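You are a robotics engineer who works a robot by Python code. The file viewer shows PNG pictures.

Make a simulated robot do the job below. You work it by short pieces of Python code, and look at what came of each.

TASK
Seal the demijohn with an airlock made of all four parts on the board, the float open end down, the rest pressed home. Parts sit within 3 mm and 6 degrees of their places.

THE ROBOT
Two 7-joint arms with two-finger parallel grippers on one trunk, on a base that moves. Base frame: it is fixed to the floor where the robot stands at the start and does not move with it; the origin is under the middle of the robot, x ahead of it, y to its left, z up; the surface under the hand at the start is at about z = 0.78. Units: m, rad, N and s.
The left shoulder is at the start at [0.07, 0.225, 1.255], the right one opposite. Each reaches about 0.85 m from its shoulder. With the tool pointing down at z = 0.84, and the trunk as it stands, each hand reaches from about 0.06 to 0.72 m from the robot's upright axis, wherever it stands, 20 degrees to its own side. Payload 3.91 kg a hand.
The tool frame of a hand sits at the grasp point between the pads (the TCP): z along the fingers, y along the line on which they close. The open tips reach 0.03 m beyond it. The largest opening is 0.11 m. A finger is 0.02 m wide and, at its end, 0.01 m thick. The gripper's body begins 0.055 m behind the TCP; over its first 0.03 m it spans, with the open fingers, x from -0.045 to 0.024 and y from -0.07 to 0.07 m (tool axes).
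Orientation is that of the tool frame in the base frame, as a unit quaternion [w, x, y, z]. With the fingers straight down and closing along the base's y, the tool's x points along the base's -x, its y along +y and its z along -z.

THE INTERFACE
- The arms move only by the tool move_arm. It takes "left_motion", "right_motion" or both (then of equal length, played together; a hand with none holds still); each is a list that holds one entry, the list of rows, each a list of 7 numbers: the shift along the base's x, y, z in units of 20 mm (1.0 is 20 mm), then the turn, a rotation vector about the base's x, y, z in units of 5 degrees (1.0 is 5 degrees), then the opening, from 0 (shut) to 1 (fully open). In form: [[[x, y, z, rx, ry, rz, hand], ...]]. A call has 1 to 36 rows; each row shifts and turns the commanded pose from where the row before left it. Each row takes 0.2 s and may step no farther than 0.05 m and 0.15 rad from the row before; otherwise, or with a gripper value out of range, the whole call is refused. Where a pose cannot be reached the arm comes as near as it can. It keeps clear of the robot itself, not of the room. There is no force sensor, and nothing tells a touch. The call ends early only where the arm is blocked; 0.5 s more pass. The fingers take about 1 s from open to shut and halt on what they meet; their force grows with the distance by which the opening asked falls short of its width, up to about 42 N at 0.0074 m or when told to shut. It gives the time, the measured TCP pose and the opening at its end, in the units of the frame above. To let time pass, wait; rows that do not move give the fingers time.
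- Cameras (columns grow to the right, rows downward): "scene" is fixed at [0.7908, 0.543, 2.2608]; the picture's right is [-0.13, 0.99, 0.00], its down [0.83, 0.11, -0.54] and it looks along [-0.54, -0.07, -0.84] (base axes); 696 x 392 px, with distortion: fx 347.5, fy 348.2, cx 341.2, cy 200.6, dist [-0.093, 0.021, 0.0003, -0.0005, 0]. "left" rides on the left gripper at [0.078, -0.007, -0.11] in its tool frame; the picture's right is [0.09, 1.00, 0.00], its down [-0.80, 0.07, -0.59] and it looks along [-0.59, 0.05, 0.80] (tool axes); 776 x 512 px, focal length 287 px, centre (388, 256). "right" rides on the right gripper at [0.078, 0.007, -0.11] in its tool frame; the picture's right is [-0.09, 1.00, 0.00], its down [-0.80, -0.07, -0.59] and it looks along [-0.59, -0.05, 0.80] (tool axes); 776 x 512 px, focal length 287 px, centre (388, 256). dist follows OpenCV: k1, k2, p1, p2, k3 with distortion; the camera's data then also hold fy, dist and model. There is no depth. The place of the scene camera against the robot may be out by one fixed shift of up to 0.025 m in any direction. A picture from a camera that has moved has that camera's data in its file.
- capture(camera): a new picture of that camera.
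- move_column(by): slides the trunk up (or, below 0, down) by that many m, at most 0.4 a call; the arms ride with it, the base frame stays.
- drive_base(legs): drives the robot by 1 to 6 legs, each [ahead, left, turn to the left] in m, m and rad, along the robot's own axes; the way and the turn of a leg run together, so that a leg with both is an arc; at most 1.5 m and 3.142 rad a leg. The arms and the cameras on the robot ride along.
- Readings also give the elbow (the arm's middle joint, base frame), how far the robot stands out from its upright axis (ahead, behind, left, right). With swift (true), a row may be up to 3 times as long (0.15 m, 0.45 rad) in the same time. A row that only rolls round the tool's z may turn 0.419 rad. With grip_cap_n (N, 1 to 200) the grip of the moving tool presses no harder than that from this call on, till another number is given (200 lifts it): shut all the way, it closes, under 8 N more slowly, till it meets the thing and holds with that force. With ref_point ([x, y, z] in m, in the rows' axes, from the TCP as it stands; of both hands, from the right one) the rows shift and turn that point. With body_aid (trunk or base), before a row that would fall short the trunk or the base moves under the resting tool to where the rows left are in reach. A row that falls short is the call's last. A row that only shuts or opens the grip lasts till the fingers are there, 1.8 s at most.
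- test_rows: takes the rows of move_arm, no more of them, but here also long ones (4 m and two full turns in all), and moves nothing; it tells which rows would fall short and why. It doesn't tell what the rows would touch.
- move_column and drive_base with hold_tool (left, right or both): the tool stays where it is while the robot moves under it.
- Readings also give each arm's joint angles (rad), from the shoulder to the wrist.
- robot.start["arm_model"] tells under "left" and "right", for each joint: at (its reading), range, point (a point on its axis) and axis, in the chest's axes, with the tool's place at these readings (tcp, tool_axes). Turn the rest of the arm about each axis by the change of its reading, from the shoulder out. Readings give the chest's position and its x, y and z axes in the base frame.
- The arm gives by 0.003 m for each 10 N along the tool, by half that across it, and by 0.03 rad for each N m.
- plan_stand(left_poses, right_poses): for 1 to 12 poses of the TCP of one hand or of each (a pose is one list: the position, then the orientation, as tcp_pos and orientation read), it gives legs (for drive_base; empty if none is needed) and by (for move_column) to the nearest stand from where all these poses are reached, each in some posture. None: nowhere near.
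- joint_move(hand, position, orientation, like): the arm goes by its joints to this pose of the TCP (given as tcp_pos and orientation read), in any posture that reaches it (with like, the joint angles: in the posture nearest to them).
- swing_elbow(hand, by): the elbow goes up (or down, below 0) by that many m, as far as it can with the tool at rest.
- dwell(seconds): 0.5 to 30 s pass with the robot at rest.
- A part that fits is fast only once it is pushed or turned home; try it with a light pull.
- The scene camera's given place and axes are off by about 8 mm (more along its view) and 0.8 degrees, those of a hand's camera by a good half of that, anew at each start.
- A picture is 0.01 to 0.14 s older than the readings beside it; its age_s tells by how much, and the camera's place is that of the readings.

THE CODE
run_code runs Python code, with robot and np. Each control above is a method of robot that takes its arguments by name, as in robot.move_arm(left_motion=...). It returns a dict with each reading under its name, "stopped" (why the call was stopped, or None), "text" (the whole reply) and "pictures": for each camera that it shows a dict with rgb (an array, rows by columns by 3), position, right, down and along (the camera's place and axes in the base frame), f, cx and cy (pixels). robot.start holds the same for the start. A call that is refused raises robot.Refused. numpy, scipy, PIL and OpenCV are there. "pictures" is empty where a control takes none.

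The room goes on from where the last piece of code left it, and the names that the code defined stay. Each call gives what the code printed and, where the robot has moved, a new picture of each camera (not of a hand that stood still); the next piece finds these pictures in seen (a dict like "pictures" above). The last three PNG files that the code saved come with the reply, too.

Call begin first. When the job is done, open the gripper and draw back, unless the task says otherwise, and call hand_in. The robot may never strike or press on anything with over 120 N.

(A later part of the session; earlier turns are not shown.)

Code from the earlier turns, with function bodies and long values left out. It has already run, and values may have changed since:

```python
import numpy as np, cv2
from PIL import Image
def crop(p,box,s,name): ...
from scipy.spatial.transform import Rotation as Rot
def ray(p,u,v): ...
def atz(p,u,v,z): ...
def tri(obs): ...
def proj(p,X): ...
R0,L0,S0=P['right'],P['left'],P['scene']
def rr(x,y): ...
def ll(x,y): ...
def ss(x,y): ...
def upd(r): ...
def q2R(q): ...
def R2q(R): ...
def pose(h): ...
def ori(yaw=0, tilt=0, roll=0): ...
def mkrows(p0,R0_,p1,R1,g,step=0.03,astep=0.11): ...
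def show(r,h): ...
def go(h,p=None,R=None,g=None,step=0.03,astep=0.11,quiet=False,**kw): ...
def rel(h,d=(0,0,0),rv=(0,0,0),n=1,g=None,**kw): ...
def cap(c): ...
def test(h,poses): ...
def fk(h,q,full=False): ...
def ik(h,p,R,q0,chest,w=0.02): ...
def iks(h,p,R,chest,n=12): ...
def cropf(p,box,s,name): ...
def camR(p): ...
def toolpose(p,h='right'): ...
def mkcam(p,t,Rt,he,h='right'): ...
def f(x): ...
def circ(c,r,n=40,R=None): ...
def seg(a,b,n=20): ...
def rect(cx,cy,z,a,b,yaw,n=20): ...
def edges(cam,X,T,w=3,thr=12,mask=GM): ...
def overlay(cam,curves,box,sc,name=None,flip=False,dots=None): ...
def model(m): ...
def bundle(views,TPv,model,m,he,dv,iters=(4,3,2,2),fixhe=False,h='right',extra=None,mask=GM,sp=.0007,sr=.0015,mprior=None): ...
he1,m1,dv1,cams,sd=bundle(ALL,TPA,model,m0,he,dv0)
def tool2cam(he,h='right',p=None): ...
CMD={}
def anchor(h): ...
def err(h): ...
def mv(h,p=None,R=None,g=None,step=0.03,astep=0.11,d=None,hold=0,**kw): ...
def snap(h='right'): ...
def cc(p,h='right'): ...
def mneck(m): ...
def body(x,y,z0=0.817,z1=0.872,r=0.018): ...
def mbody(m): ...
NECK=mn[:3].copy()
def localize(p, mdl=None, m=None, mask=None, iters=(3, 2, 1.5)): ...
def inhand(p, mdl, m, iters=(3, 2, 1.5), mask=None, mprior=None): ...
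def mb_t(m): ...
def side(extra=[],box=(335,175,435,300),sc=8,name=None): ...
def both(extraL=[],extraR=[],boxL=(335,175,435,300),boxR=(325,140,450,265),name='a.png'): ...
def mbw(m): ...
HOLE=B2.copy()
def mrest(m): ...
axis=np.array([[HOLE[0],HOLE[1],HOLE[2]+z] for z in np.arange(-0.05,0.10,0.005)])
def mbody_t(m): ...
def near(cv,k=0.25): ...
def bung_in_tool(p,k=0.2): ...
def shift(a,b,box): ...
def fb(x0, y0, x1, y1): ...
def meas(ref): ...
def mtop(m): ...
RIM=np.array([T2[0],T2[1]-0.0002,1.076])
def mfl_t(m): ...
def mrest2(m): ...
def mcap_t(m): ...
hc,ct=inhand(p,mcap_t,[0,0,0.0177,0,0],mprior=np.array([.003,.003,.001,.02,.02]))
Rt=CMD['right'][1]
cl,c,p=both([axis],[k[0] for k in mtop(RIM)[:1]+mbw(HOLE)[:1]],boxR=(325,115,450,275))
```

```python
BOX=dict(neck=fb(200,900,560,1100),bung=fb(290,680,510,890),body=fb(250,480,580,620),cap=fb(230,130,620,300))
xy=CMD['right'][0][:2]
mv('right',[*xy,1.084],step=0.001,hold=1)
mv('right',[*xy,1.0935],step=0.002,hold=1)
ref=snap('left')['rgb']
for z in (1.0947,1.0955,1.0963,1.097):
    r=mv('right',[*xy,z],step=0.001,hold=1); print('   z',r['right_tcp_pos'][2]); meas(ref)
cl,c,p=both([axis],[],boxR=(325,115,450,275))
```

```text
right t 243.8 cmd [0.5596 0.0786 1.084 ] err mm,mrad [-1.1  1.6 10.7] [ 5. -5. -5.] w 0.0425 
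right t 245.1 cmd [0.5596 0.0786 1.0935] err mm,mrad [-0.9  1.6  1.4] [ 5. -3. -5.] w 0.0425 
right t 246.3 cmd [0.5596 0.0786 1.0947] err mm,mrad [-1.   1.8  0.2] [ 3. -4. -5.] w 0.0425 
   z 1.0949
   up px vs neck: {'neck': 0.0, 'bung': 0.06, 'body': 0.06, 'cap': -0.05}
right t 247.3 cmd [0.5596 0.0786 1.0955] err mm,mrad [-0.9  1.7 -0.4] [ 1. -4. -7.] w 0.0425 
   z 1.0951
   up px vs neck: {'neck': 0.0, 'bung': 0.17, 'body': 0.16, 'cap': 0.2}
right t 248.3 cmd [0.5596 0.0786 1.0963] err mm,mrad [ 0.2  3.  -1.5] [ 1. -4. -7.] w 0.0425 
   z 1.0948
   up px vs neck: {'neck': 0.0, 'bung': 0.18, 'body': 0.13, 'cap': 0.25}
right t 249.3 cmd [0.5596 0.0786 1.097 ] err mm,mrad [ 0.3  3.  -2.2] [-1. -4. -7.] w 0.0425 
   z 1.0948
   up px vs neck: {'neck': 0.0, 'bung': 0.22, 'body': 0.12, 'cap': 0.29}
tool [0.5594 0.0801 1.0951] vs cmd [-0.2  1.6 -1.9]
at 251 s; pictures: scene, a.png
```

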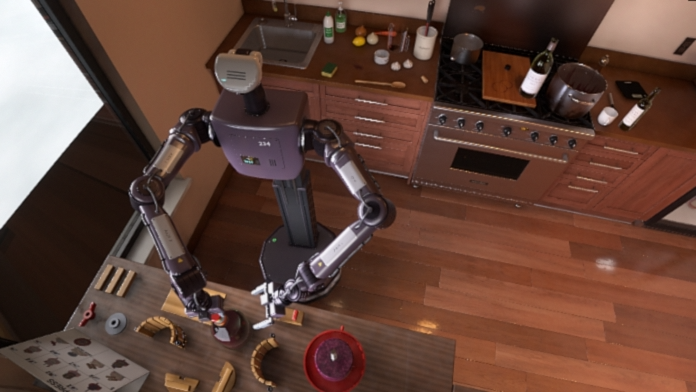

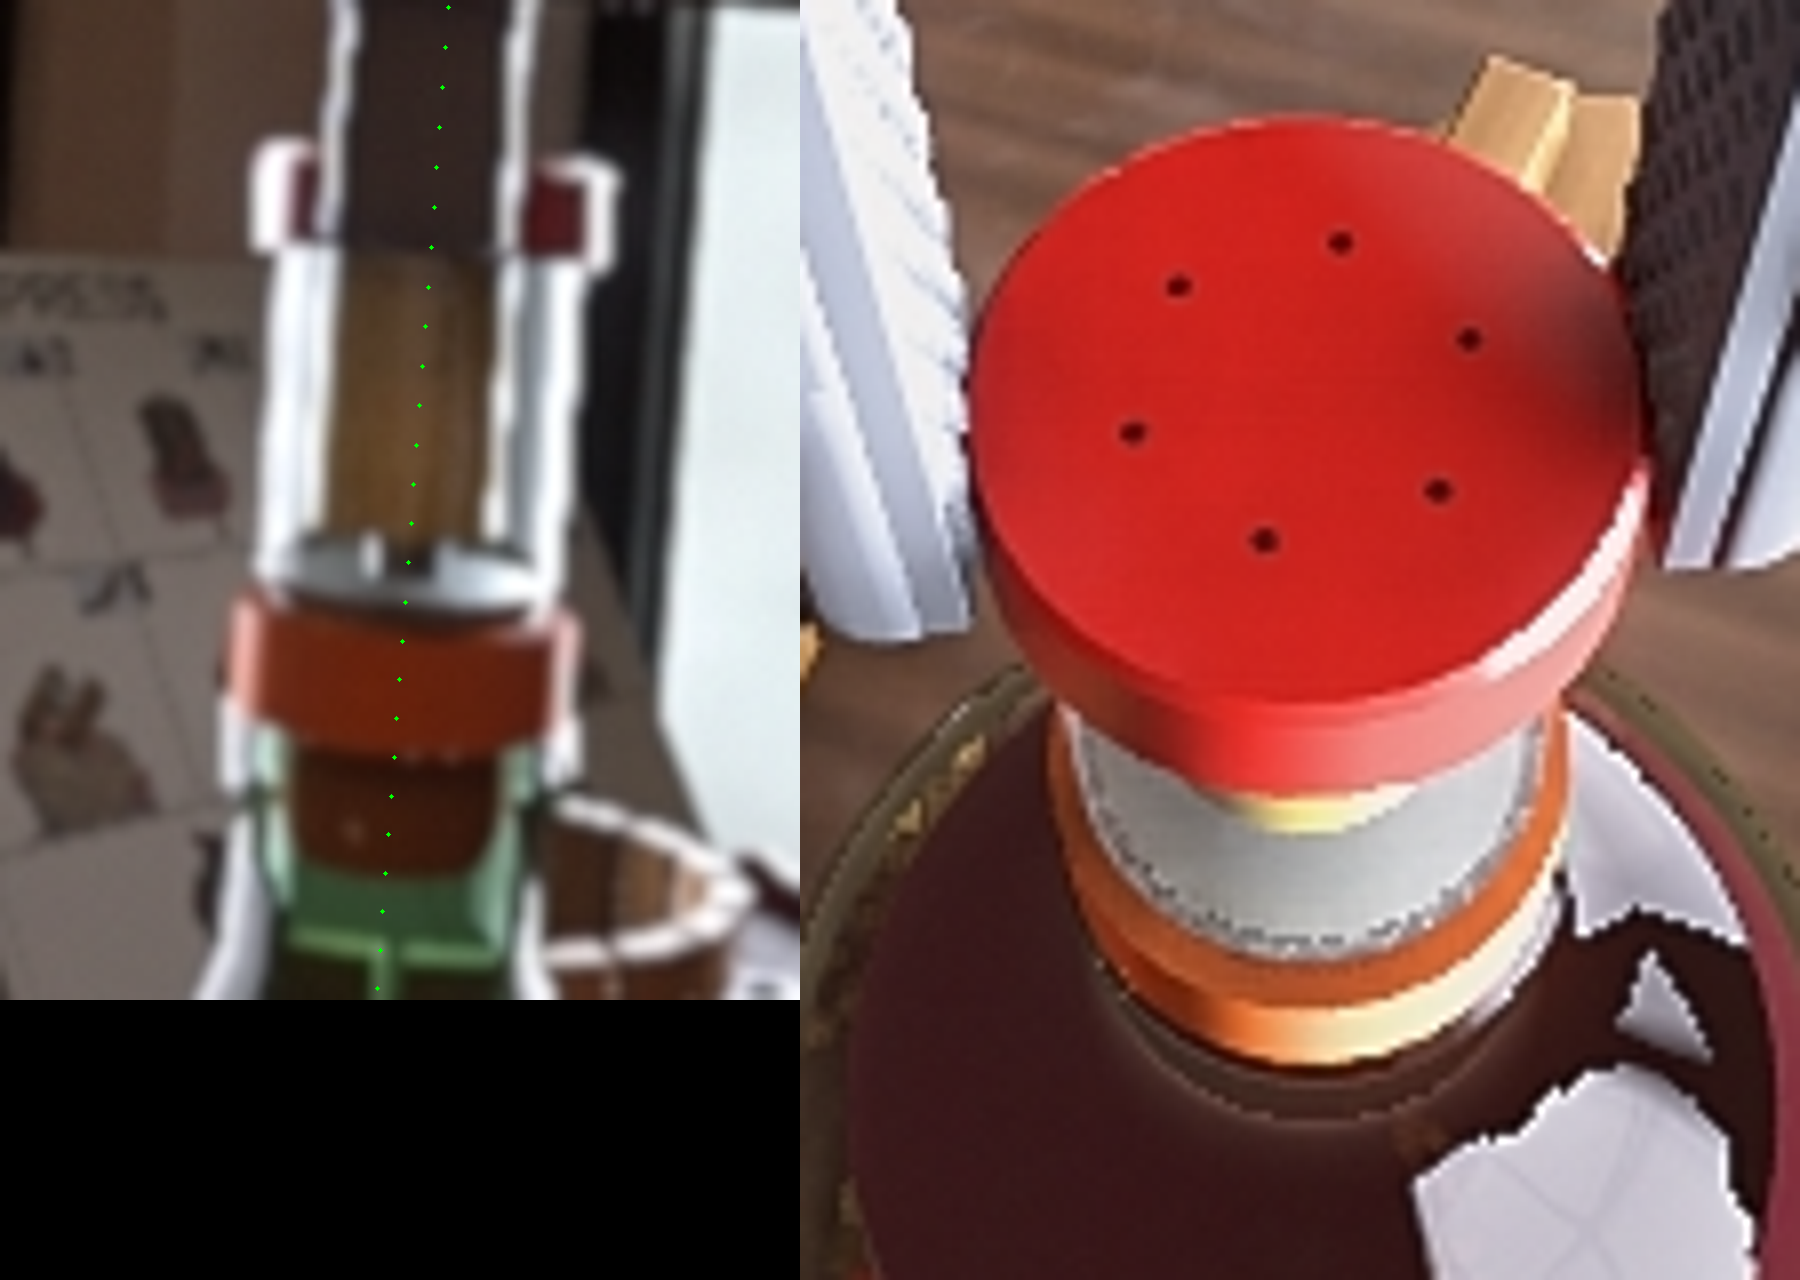

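```python
mv('right',[*xy,1.0855],step=0.0015,hold=2)
mv('right',[*xy,1.094],step=0.002,hold=1)
mv('right',g=0.7,grip_cap_n=200)
mv('right',d=[0,0,0.045],step=0.01)
FV=[snap()]
mv('right',g=1.0)
mv('right',[RIM[0]-0.02,RIM[1],1.14],ori(0,25)); FV.append(snap())
mv('right',[RIM[0]-0.06,RIM[1],1.11],ori(0,45))
mv('right',[RIM[0]-0.06,RIM[1],1.085],ori(0,48)); FV.append(snap())
a,cl=side([axis])
c=cc(FV[-1]); u,v=proj(c,[RIM[0],RIM[1],1.035])[0].astype(int)
b=overlay(c,[axis],(u-55,v-85,u+55,v+82),6,None,True)
H=max(a.shape[0],b.shape[0]); pad=lambda x:np.pad(x,((0,H-x.shape[0]),(0,0),(0,0)))
Image.fromarray(np.hstack([pad(a),pad(b)])).save('a.png')
def mfin(m):
    R=Rot.from_rotvec([m[3],m[4],0]); return [circ(m[:3],0.0213,60,R)]
_,C2,_,cb,sd=bundle(FV,[toolpose(p) for p in FV],mfin,np.r_[RIM+[0,0,0.0015],0,0],he1,np.zeros((len(FV),6)),iters=(3,2,1.5),fixhe=True)
print('cap top',C2.round(4),'tilt deg',np.degrees(np.hypot(*C2[3:])).round(1),'hole',HOLE.round(4),'neck',NECK.round(4))
```

```text
right t 252.9 cmd [0.5596 0.0786 1.0855] err mm,mrad [0.6 0.3 9.5] [ 5. -3. -3.] w 0.0425 
right t 254.2 cmd [0.5596 0.0786 1.094 ] err mm,mrad [0.9 0.5 1. ] [ 5. -3. -5.] w 0.0425 
right t 255.3 cmd [0.5596 0.0786 1.094 ] err mm,mrad [ 0.2  2.5 -0.6] [ 4. -1. -5.] w 0.0771 
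right t 257.4 cmd [0.5596 0.0786 1.139 ] err mm,mrad [-1.3  2.8 -1.8] [ 2. -2. -5.] w 0.0771 
right t 258.7 cmd [0.5596 0.0786 1.139 ] err mm,mrad [-1.   2.3 -1.5] [ 2. -2. -5.] w 0.11 
right t 260.2 cmd [0.5388 0.08   1.14  ] err mm,mrad [-2.4  1.1 -1.5] [ 1.  3. -4.] w 0.11 
right t 262.7 cmd [0.4988 0.08   1.11  ] err mm,mrad [-0.5  0.4 -0.5] [-2. -5. -5.] w 0.11 
right t 263.4 cmd [0.4988 0.08   1.085 ] err mm,mrad [-0.7  0.4 -0.1] [ 5. -5. -2.] w 0.11 
n 143 med 0.212
cap top [ 0.5598  0.0803  1.0772 -0.0021  0.0043] tilt deg 0.3 hole [0.5586 0.0797 1.021 ] neck [0.5588 0.0786 1.0083]
at 264 s; pictures: scene, right, a.png
```

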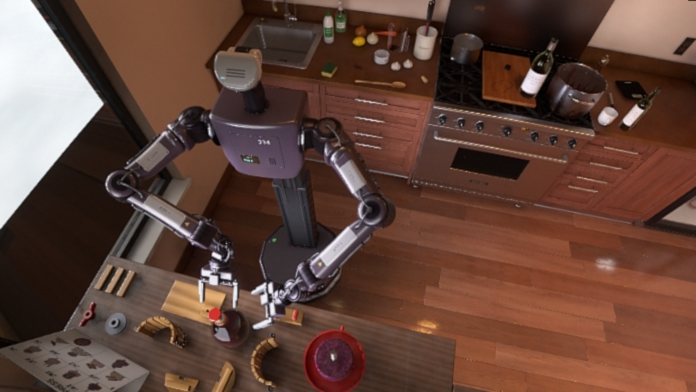

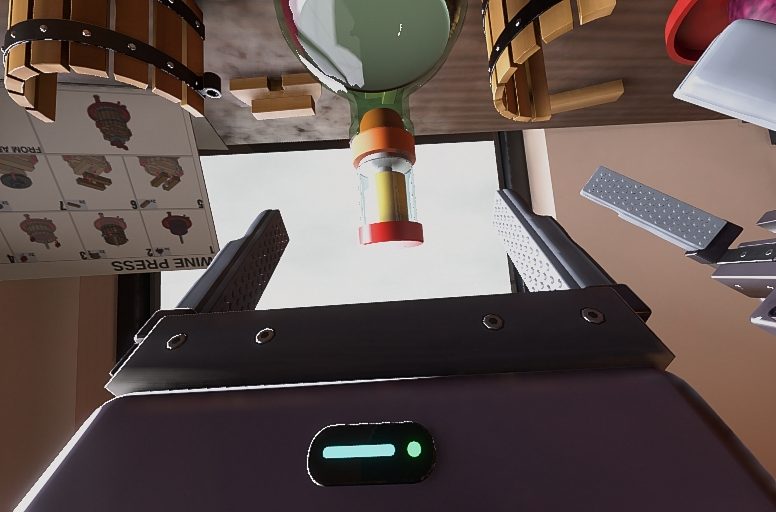

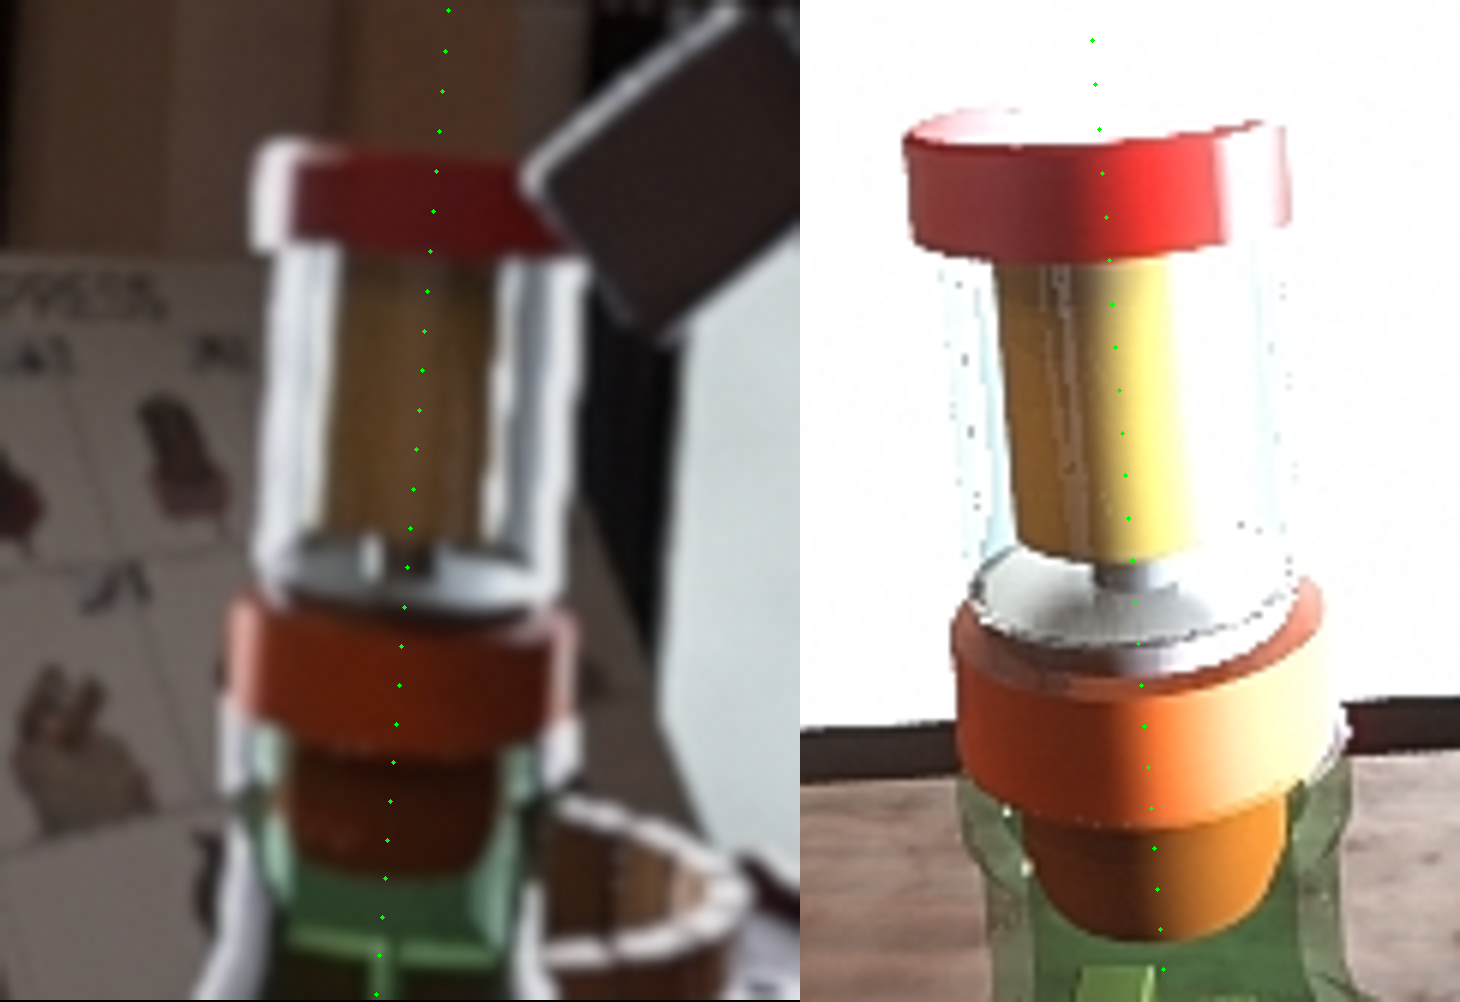

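```python
mv('right',[0.42,0.04,1.13],ori(0,40))
mv('right',[0.38,-0.08,1.15],ori(20,30))
mv('left',[0.45,0.33,1.18],ori(-60,40))
r=upd(robot.dwell(seconds=5)); print(r['text'])
ps=cap('scene'); pr=snap(); c=cc(pr); u,v=proj(c,[RIM[0],RIM[1],1.035])[0].astype(int); print(u,v)
a=np.array(Image.fromarray(S0['rgb']).crop((60,240,400,392)).resize((1360,608),Image.BICUBIC))
b=np.array(Image.fromarray(ps['rgb']).crop((60,240,400,392)).resize((1360,608),Image.BICUBIC))
Image.fromarray(np.vstack([a,b])).save('a.png')
overlay(c,[],(u-60,v-70,u+60,v+60),6,'b.png',True)
```

```text
right t 266.2 cmd [0.42 0.04 1.13] err mm,mrad [-1.4  1.7 -0.3] [ 1.  0. -4.] w 0.11 
right t 267.8 cmd [ 0.38 -0.08  1.15] err mm,mrad [-1.   2.6 -0.4] [ 2. -0.  1.] w 0.11 
left t 270.1 cmd [0.45 0.33 1.18] err mm,mrad [-2.2 -1.6  1.2] [-1.  0. -3.] w 0.1101 
t: 275.1
left_tcp_pos: [0.4482, 0.328, 1.1809]
left_orientation: [0.295, 0.471, 0.813, -0.172]
left_gripper_width: 0.1101
left_joint angles: [1.857, 1.164, -2.082, 2.068, -0.609, 0.096, 1.428]
left_elbow: [0.1642, 0.6714, 1.4612]
right_tcp_pos: [0.3779, -0.0773, 1.1495]
right_orientation: [0.256, -0.168, 0.951, 0.045]
right_gripper_width: 0.11
right_joint angles: [1.597, 1.494, -1.826, 2.344, -0.904, -0.375, 1.92]
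right_elbow: [0.0691, -0.3437, 1.4296]
trunk travel left (down, up): [-0.928, 0.012]
robot x, y, heading: [-0.0395, 0.1819, -0.006]
stands out: [0.558, 0.265, 0.568, 0.592]
chest position: [-0.0363, 0.1788, 1.4334]
chest axes: [[1.0, -0.0054, -0.0031], [0.0054, 1.0, 0.0002], [0.0031, -0.0002, 1.0]]
460 235
at 276 s; pictures: scene, right, left, a.png, b.png
```

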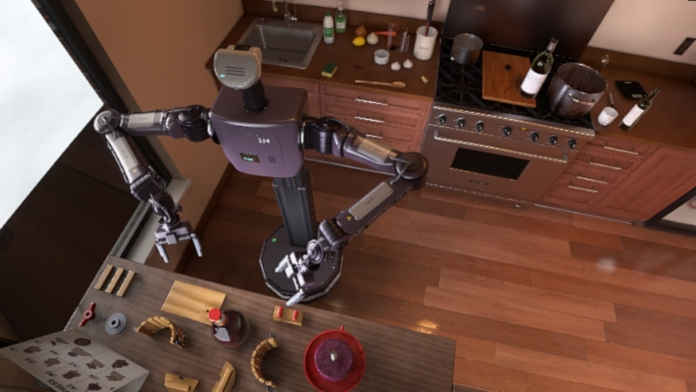

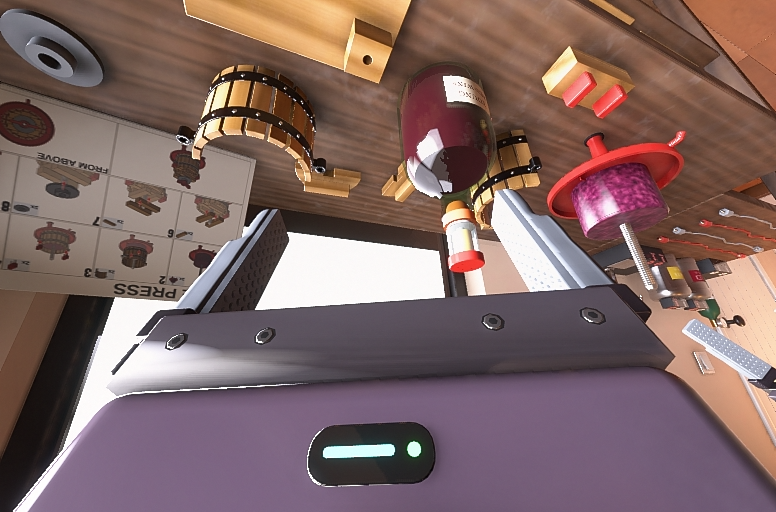

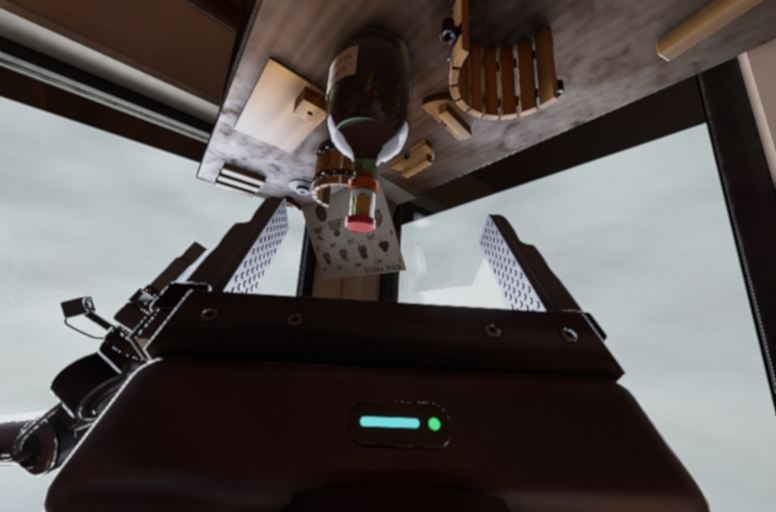

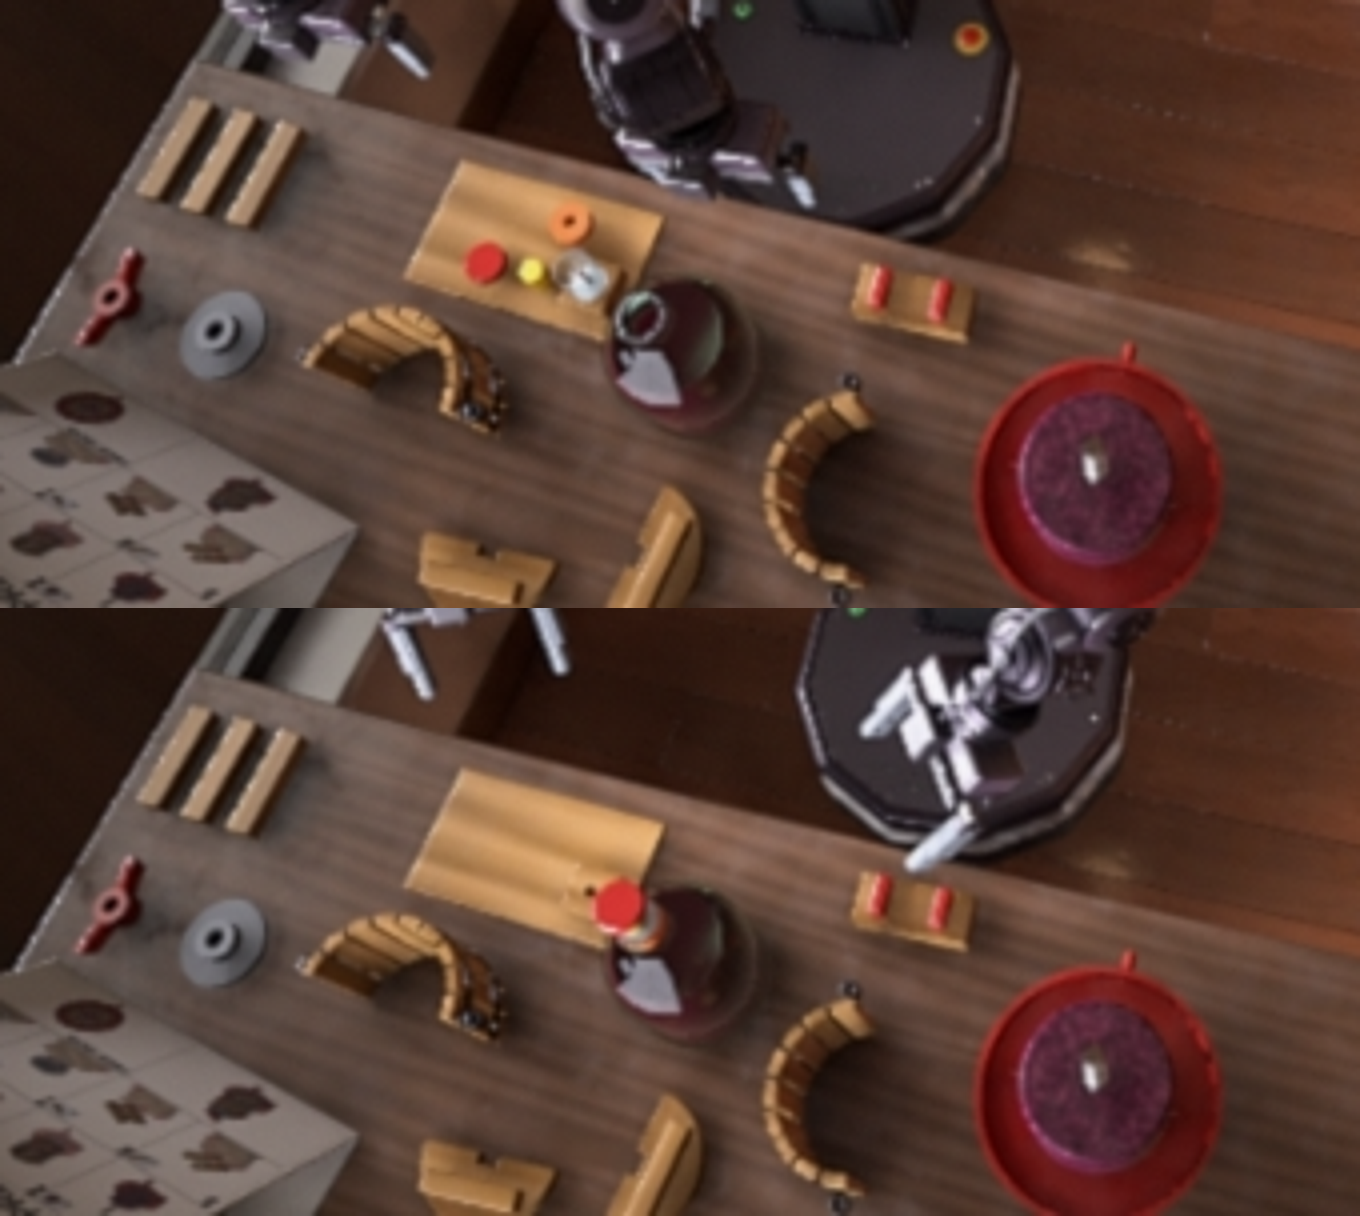

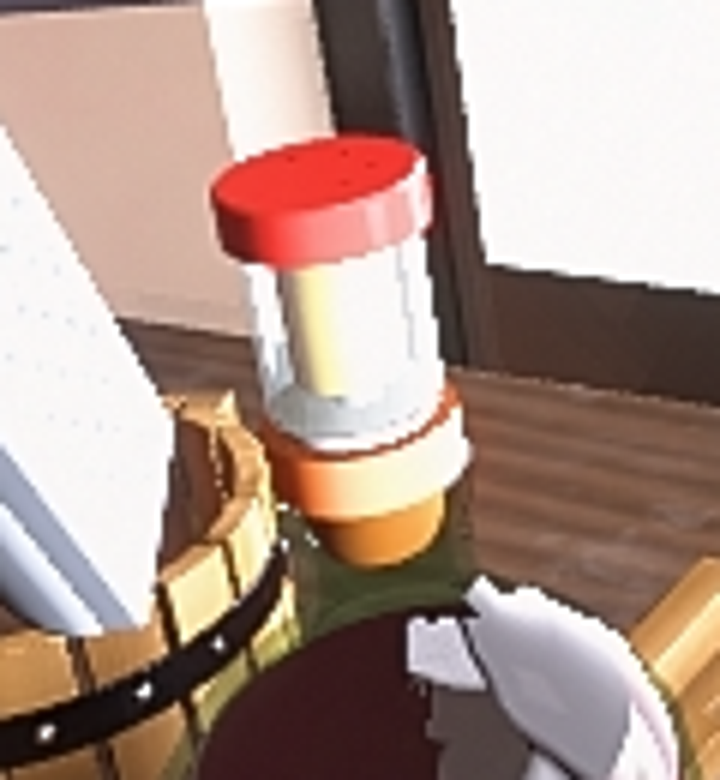

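Request:
hand_in()

```text
Handed in.
```

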